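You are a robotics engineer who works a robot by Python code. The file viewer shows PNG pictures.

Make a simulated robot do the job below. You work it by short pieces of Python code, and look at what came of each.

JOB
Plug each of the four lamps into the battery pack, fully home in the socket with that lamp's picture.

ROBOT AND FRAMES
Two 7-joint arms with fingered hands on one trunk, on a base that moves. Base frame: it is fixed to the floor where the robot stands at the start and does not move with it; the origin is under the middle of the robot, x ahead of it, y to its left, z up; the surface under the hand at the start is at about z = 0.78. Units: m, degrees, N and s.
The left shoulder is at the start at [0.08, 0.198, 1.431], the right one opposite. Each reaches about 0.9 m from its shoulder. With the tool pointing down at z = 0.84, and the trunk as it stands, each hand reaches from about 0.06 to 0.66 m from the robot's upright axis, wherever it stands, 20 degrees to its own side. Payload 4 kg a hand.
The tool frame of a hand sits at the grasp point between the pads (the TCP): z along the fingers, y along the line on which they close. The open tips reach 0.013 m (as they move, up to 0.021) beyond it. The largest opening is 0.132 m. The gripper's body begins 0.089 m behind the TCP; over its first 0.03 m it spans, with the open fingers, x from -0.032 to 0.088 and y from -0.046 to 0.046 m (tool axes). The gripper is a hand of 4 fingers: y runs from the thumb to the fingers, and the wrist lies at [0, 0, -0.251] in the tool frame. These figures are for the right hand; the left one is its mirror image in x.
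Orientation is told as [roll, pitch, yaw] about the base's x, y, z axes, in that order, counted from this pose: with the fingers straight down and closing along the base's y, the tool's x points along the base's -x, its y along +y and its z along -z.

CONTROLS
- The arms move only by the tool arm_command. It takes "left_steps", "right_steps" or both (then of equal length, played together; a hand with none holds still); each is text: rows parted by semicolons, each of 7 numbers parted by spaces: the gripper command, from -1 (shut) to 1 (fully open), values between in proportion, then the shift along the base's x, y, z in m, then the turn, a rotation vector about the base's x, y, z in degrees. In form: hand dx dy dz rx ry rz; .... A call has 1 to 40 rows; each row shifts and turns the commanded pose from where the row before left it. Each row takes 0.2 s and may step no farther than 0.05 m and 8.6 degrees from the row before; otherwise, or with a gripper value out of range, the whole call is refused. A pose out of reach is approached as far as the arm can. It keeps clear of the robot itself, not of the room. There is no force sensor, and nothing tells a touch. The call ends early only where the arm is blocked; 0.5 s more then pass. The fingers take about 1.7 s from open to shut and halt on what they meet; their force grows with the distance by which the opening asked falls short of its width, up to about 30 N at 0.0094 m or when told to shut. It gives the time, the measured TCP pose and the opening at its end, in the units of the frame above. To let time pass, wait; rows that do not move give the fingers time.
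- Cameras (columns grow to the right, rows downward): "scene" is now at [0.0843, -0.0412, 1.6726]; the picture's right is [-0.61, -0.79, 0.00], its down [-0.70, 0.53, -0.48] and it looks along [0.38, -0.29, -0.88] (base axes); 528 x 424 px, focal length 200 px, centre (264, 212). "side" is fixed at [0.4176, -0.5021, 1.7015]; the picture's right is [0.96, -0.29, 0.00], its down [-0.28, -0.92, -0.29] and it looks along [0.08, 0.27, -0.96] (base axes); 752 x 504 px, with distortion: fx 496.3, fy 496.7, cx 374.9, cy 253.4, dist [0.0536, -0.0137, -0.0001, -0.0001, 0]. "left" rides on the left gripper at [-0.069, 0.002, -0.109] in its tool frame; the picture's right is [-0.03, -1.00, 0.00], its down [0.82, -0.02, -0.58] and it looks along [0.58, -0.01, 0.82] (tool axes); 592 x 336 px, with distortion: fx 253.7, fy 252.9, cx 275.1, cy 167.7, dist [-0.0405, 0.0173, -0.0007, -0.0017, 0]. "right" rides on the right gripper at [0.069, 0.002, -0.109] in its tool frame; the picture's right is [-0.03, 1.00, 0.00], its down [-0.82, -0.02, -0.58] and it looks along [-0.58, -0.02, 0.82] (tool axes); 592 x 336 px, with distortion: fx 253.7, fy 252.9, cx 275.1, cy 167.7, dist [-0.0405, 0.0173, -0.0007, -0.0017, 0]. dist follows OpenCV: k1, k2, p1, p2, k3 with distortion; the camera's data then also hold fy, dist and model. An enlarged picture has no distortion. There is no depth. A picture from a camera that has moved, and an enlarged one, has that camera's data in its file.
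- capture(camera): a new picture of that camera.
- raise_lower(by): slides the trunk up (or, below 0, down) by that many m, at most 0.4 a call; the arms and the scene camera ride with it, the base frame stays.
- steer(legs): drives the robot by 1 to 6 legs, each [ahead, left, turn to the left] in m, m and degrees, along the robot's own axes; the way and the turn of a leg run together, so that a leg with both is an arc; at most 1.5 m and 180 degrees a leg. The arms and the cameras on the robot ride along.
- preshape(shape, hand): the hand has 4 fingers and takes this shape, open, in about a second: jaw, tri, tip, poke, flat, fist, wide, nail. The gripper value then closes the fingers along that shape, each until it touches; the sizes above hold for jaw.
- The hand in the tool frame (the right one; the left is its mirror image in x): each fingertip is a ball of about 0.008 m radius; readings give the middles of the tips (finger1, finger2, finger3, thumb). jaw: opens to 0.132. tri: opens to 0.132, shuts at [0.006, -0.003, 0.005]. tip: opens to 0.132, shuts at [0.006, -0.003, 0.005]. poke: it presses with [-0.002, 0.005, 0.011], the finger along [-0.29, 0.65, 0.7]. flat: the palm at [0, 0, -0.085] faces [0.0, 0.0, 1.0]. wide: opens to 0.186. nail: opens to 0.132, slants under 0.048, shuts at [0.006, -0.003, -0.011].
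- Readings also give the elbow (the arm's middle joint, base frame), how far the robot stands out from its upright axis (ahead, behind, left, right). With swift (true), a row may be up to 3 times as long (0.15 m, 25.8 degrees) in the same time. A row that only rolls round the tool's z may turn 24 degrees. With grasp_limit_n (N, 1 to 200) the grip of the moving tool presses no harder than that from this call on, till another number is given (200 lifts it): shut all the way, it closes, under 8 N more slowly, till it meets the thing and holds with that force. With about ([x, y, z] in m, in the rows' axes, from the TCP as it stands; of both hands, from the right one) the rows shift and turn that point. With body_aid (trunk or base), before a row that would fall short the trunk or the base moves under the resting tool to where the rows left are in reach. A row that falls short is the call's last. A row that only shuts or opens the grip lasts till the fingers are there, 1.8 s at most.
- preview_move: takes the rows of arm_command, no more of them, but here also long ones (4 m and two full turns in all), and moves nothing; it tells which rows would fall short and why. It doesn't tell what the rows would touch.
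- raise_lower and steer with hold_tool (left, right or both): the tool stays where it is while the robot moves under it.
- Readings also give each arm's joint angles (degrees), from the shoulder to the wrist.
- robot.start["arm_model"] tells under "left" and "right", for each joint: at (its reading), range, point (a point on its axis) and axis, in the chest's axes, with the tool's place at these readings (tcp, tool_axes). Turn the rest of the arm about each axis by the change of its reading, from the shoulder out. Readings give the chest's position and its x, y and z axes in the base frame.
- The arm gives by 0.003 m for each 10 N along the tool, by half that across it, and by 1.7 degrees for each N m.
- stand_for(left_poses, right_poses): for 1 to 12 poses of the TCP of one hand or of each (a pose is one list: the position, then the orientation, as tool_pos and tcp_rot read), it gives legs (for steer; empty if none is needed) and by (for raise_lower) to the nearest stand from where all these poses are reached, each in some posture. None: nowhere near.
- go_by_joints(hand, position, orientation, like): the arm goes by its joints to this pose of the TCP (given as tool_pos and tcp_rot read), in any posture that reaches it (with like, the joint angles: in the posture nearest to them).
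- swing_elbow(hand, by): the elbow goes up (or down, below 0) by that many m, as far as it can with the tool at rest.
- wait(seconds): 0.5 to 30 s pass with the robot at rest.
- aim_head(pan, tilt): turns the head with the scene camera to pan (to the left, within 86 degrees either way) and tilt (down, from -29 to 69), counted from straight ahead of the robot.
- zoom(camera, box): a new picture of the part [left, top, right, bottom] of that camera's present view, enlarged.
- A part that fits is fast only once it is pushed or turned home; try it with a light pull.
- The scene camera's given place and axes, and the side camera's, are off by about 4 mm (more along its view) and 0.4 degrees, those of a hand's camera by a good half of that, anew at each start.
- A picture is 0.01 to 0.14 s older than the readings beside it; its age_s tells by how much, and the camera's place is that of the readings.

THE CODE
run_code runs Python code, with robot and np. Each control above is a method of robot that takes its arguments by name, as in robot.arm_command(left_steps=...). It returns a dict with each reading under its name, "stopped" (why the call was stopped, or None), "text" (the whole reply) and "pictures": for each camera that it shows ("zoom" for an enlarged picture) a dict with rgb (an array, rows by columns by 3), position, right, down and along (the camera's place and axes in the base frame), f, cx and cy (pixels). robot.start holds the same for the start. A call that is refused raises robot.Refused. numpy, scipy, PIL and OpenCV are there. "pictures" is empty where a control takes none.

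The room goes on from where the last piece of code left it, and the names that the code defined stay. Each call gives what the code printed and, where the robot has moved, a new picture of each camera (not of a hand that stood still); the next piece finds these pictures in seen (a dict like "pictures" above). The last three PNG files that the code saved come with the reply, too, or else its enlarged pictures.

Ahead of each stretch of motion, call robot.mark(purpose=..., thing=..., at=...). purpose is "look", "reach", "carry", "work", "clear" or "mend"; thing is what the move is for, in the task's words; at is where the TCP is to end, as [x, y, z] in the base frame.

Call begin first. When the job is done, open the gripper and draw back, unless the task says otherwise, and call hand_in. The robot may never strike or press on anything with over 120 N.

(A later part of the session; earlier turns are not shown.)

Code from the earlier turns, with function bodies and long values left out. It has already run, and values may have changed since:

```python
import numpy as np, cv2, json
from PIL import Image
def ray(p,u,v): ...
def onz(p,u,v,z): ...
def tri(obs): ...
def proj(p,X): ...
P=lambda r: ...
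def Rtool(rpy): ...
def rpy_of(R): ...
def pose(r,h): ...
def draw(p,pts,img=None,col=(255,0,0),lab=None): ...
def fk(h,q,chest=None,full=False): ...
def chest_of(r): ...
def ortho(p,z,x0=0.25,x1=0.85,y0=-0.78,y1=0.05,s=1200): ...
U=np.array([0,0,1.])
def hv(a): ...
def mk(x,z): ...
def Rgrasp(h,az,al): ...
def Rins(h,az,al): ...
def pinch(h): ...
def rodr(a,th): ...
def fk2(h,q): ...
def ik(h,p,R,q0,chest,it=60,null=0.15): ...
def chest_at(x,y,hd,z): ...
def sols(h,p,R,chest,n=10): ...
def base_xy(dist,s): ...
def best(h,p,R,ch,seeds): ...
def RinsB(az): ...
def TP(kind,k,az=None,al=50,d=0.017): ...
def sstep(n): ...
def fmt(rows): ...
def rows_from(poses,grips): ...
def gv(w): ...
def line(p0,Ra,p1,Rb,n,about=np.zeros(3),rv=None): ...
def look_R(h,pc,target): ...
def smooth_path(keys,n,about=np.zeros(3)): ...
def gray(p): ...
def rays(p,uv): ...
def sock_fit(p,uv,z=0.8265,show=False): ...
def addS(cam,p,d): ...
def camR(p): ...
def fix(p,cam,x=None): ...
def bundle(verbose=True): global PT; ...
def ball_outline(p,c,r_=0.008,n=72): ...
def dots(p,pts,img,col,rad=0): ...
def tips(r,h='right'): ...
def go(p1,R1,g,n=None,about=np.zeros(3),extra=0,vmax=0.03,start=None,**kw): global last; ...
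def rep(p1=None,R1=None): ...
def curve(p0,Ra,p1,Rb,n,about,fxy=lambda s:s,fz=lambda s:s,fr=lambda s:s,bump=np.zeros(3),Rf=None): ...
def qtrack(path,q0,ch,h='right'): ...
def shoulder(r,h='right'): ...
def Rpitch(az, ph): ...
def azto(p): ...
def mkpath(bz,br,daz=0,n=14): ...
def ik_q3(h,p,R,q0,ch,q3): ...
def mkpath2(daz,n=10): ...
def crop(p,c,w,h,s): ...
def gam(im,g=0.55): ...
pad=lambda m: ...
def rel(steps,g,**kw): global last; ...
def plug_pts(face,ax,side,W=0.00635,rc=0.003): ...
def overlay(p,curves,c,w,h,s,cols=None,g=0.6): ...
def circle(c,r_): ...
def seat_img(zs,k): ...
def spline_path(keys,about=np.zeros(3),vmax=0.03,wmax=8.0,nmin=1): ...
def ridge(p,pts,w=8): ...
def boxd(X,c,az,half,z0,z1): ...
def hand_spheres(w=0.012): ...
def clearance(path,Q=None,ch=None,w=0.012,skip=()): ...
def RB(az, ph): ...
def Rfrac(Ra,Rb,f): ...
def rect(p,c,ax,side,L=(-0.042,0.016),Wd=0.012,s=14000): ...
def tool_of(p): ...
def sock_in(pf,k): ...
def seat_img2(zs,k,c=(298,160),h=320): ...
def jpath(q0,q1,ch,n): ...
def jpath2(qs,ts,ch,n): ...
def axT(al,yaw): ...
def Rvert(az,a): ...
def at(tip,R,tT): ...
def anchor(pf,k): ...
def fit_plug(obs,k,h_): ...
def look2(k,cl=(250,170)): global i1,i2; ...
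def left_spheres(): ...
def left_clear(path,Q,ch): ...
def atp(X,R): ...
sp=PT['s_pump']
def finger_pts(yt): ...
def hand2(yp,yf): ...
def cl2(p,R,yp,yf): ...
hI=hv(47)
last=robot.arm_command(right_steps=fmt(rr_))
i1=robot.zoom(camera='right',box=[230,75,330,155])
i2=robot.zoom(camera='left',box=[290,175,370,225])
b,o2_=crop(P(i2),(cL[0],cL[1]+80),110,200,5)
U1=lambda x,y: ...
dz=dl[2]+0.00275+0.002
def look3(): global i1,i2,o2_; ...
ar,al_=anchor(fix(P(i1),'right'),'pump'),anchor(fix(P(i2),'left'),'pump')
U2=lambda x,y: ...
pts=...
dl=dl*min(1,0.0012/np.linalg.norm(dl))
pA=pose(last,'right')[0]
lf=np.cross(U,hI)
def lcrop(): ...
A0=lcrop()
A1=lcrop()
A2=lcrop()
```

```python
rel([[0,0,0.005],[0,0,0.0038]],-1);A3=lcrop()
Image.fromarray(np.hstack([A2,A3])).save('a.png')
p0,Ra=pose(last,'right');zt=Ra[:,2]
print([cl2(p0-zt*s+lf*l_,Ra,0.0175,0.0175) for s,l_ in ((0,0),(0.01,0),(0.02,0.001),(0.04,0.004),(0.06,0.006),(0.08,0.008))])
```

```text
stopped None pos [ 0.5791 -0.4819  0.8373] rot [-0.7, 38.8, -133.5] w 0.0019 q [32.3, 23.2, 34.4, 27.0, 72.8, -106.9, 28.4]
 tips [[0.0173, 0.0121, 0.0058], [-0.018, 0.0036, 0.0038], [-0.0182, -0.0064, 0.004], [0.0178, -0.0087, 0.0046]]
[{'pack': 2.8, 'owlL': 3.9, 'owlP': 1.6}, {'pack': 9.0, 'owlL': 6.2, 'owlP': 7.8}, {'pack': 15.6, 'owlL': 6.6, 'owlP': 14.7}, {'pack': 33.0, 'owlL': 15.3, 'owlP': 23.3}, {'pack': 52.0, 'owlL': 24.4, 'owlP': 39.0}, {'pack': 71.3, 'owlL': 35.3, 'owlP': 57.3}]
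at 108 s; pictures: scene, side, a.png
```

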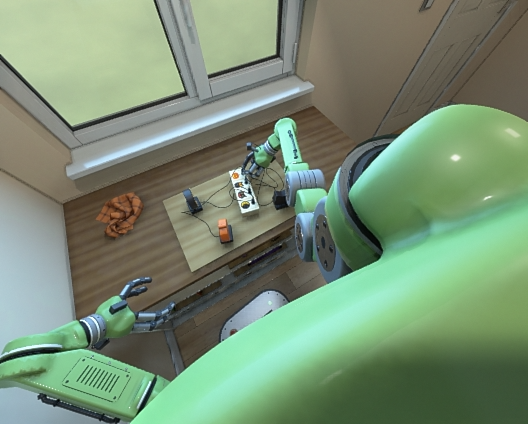

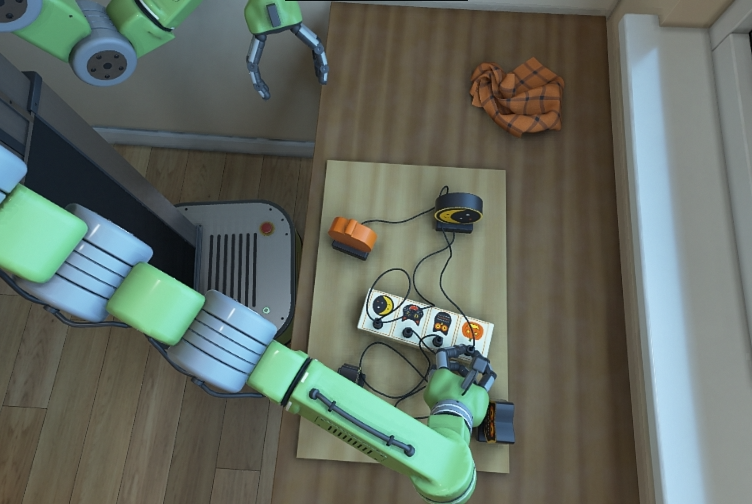

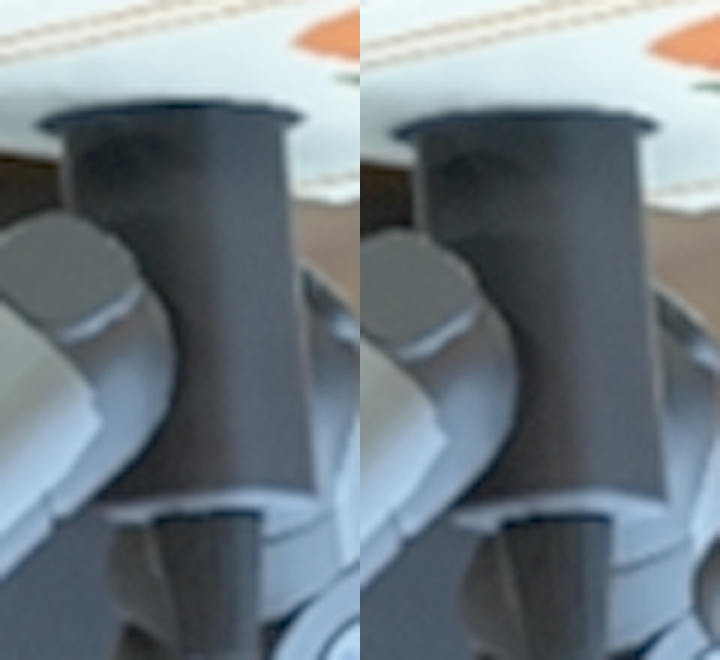

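```python
ch=chest_of(last);G1=gv(0.019)
Rr=Rins('right',50,42);pr_end=np.array([0.465,-0.575,1.0])
keys=[(p0,Ra),(p0-zt*0.02+lf*0.001,Ra),(p0-zt*0.07+lf*0.006+[0,0,0.008],Ra),(pr_end,Rr)]
path=spline_path(keys,vmax=0.022,wmax=7);Q=qtrack(path,last['right_joint angles'],ch);print(len(path),np.round(Q[-1]))
print([cl2(*x,0.0175,0.0175) for x in path[:6]]);print(clearance(path[6:],Q[6:],ch,w=0.10))
gs=[G1]*6+[1]*20
rows=np.vstack([[G1,0,0,-0.0012,0,0,0],[G1,0,0,0,0,0,0],rows_from(path,gs),[1,0,0,0,0,0,0]])
tx=robot.preview_move(right_steps=fmt(rows))['text'];print(tx[:160])
if 'every row' in tx:
    robot.mark(purpose='clear',thing='plug of the pumpkin lamp',at=pr_end.tolist())
    last=robot.arm_command(right_steps=fmt(rows));rep(*path[-1])
    f1=robot.zoom(camera='side',box=[300,150,540,480]);f2=robot.zoom(camera='scene',box=[175,135,305,250]);f3=robot.zoom(camera='left',box=[265,170,355,230])
```

```text
12 [  51.   27.   55.   12.  104. -145.   44.    0.]
[{'pack': 2.8, 'owlL': 3.9, 'owlP': 1.6}, {'pack': 10.2, 'owlL': 7.2, 'owlP': 8.7}, {'pack': 27.1, 'owlL': 11.9, 'owlP': 20.9}, {'pack': 47.2, 'owlL': 21.9, 'owlP': 36.0}, {'pack': 68.2, 'owlL': 32.3, 'owlP': 55.4}, {'pack': 89.2, 'owlL': 43.8, 'owlP': 76.5}]
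{'pack': (108, 0, 0), 'catL': (67, 0, 3), 'pumpL': (217, 0, 17), 'moonL': (274, 0, 16), 'owlL': (28, 0, 8), 'table': (121, 0, 8), 'catP': (83, 0, 16), 'catB': (122, 0, 0), 'owlB': (101, 0, 8), 'pumpB': (251, 0, 16), 'moonP': (108, 0, 16), 'owlP': (98, 0, 16)}
every row is in reach
right fingertips at the last pose, as now bent (base frame): [[0.487, -0.571, 1.011], [0.463, -0.584, 0.986], [0.456, -0.578, 0.986], [0.4
stopped None pos [ 0.4662 -0.5758  1.0025] rot [0.2, 48.2, -129.9] w 0.1311 q [50.7, 27.1, 56.9, 10.7, 104.3, -144.8, 43.9]
 tips [[0.0176, 0.0738, 0.0047], [-0.0179, 0.0734, 0.0051], [-0.0177, -0.0736, 0.005], [0.018, -0.0742, 0.0046]]
 err mm [ 1.2 -0.8  2.5] deg [ 0.0676 -0.2308 -0.0489]
at 111 s; pictures: scene, right, side, 330_zoom.png, 331_zoom.png, 332_zoom.png
```

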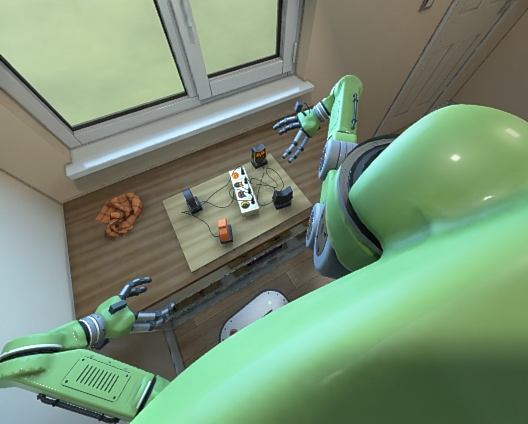

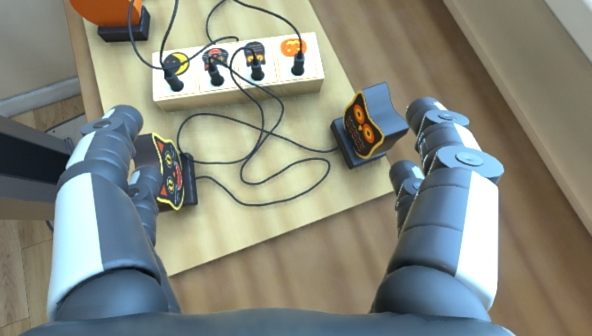

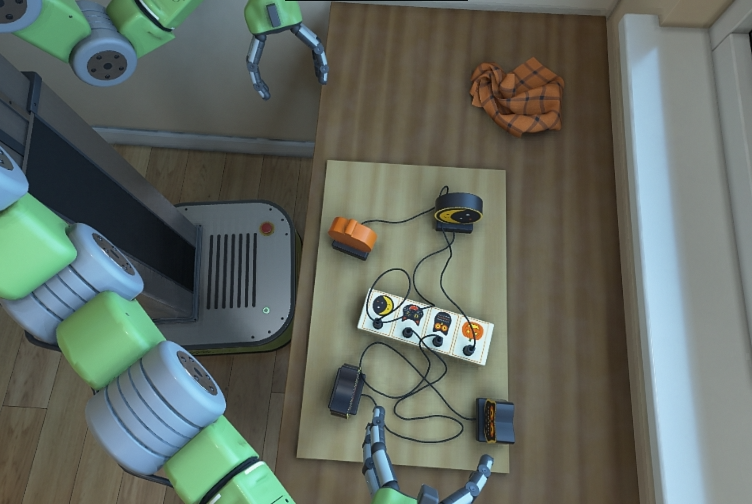

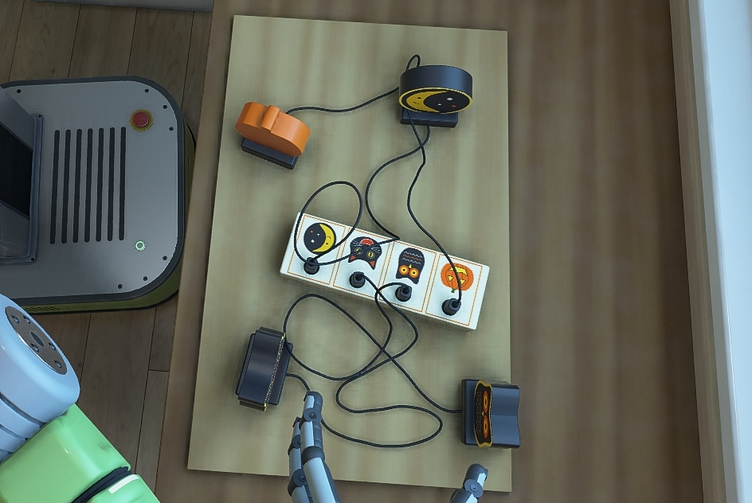

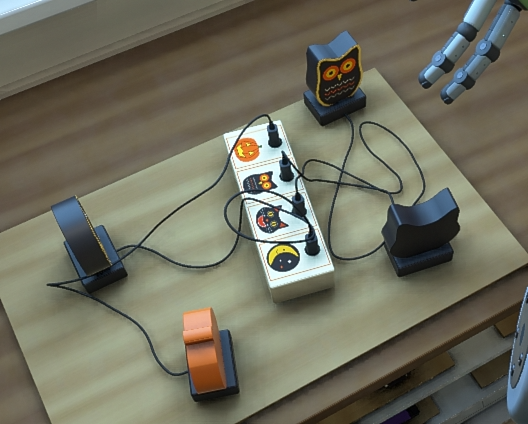

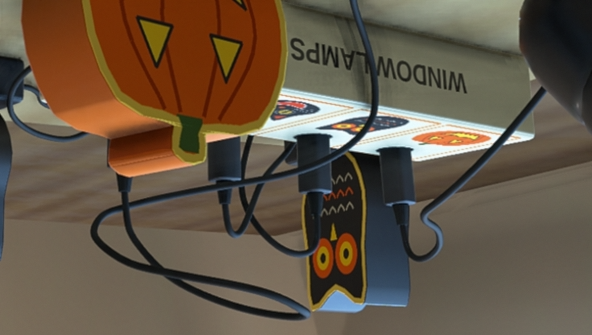

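```python
f4=robot.zoom(camera='right',box=[150,35,240,100]);f5=robot.zoom(camera='right',box=[235,30,325,95]);f6=robot.zoom(camera='left',box=[268,180,343,215])
def seat_all(z,cam,ks):
    pf=fix(P(z),cam);cv=[]
    for k in ks: cv+=plug_pts(PT['s_'+k],-U,hv(-33))[1:4:2]+[circle(PT['s_'+k],0.009)]
    return overlay(pf,cv,(296,168),592,336,2,[(255,0,0),(255,0,0),(0,255,0)]*len(ks),g=0.6)
Image.fromarray(np.vstack([seat_all(f4,'right',('moon','cat')),seat_all(f5,'right',('owl','pump'))])).save('a.png')
Image.fromarray(seat_all(f6,'left',('moon','cat','owl','pump'))).save('b.png')
now=robot.capture(camera='side')['pictures']['side']['rgb'];st0=robot.start['pictures']['side']['rgb']
bl=np.dstack([st0.mean(2),now.mean(2),now.mean(2)]).astype(np.uint8)
Image.fromarray(cv2.resize(gam(bl[30:490,290:600],0.7),None,fx=2.2,fy=2.2,interpolation=cv2.INTER_CUBIC)).save('c.png')
```

```text
at 111 s; pictures: a.png, b.png, c.png
```

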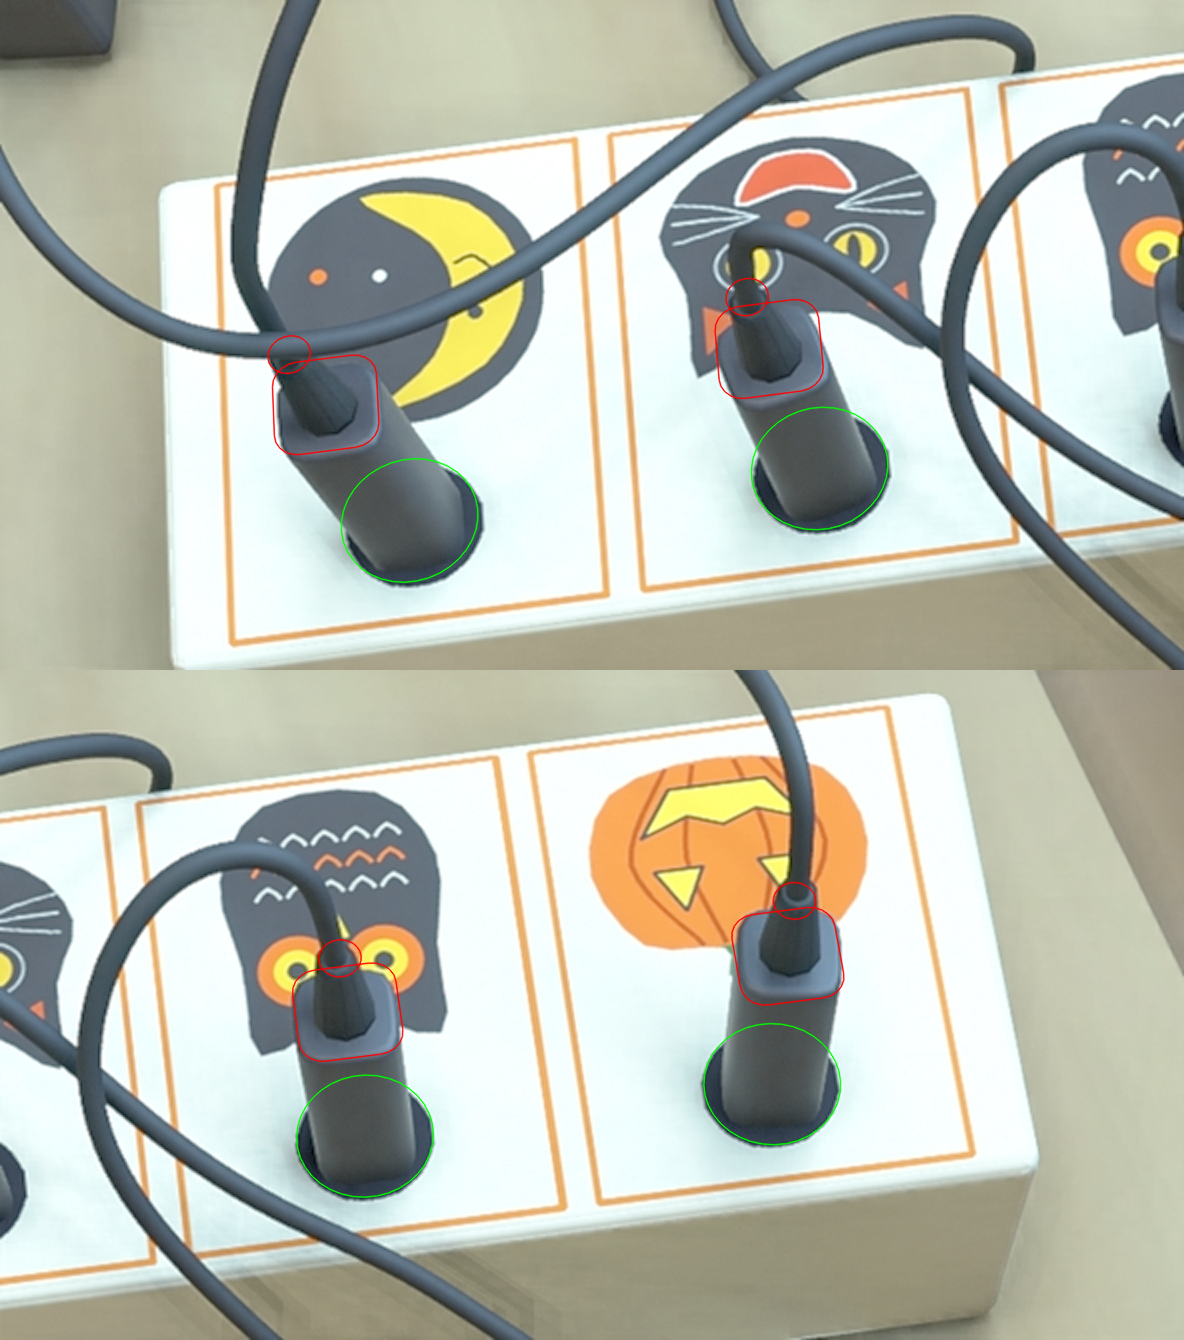

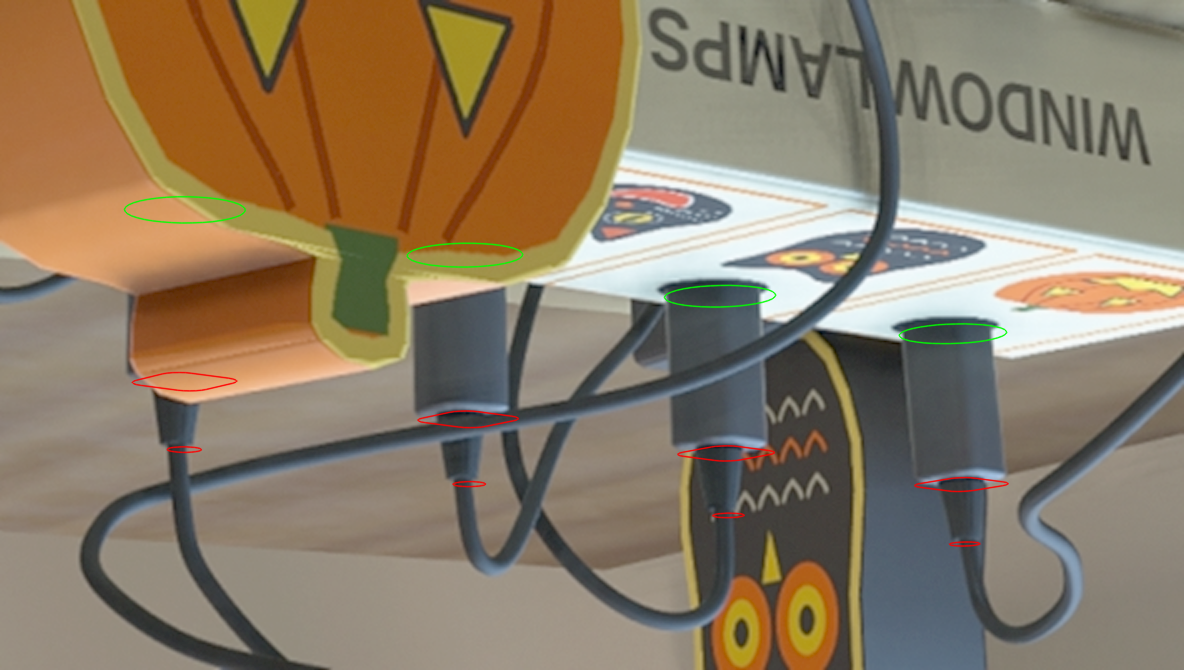

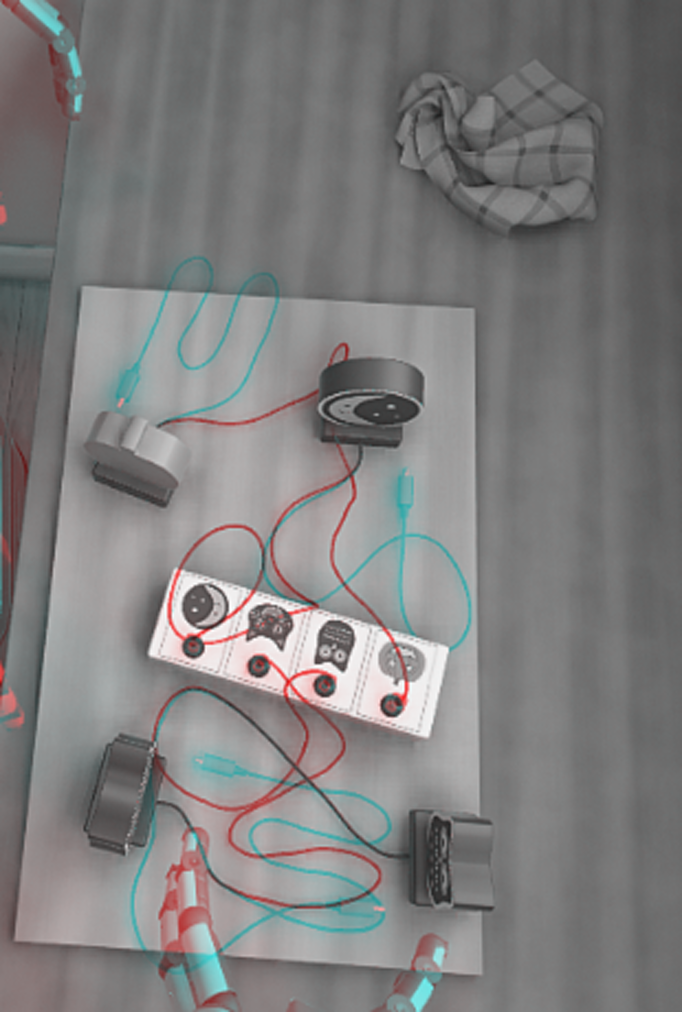

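Request:
hand_in()

```text
Handed in.
```

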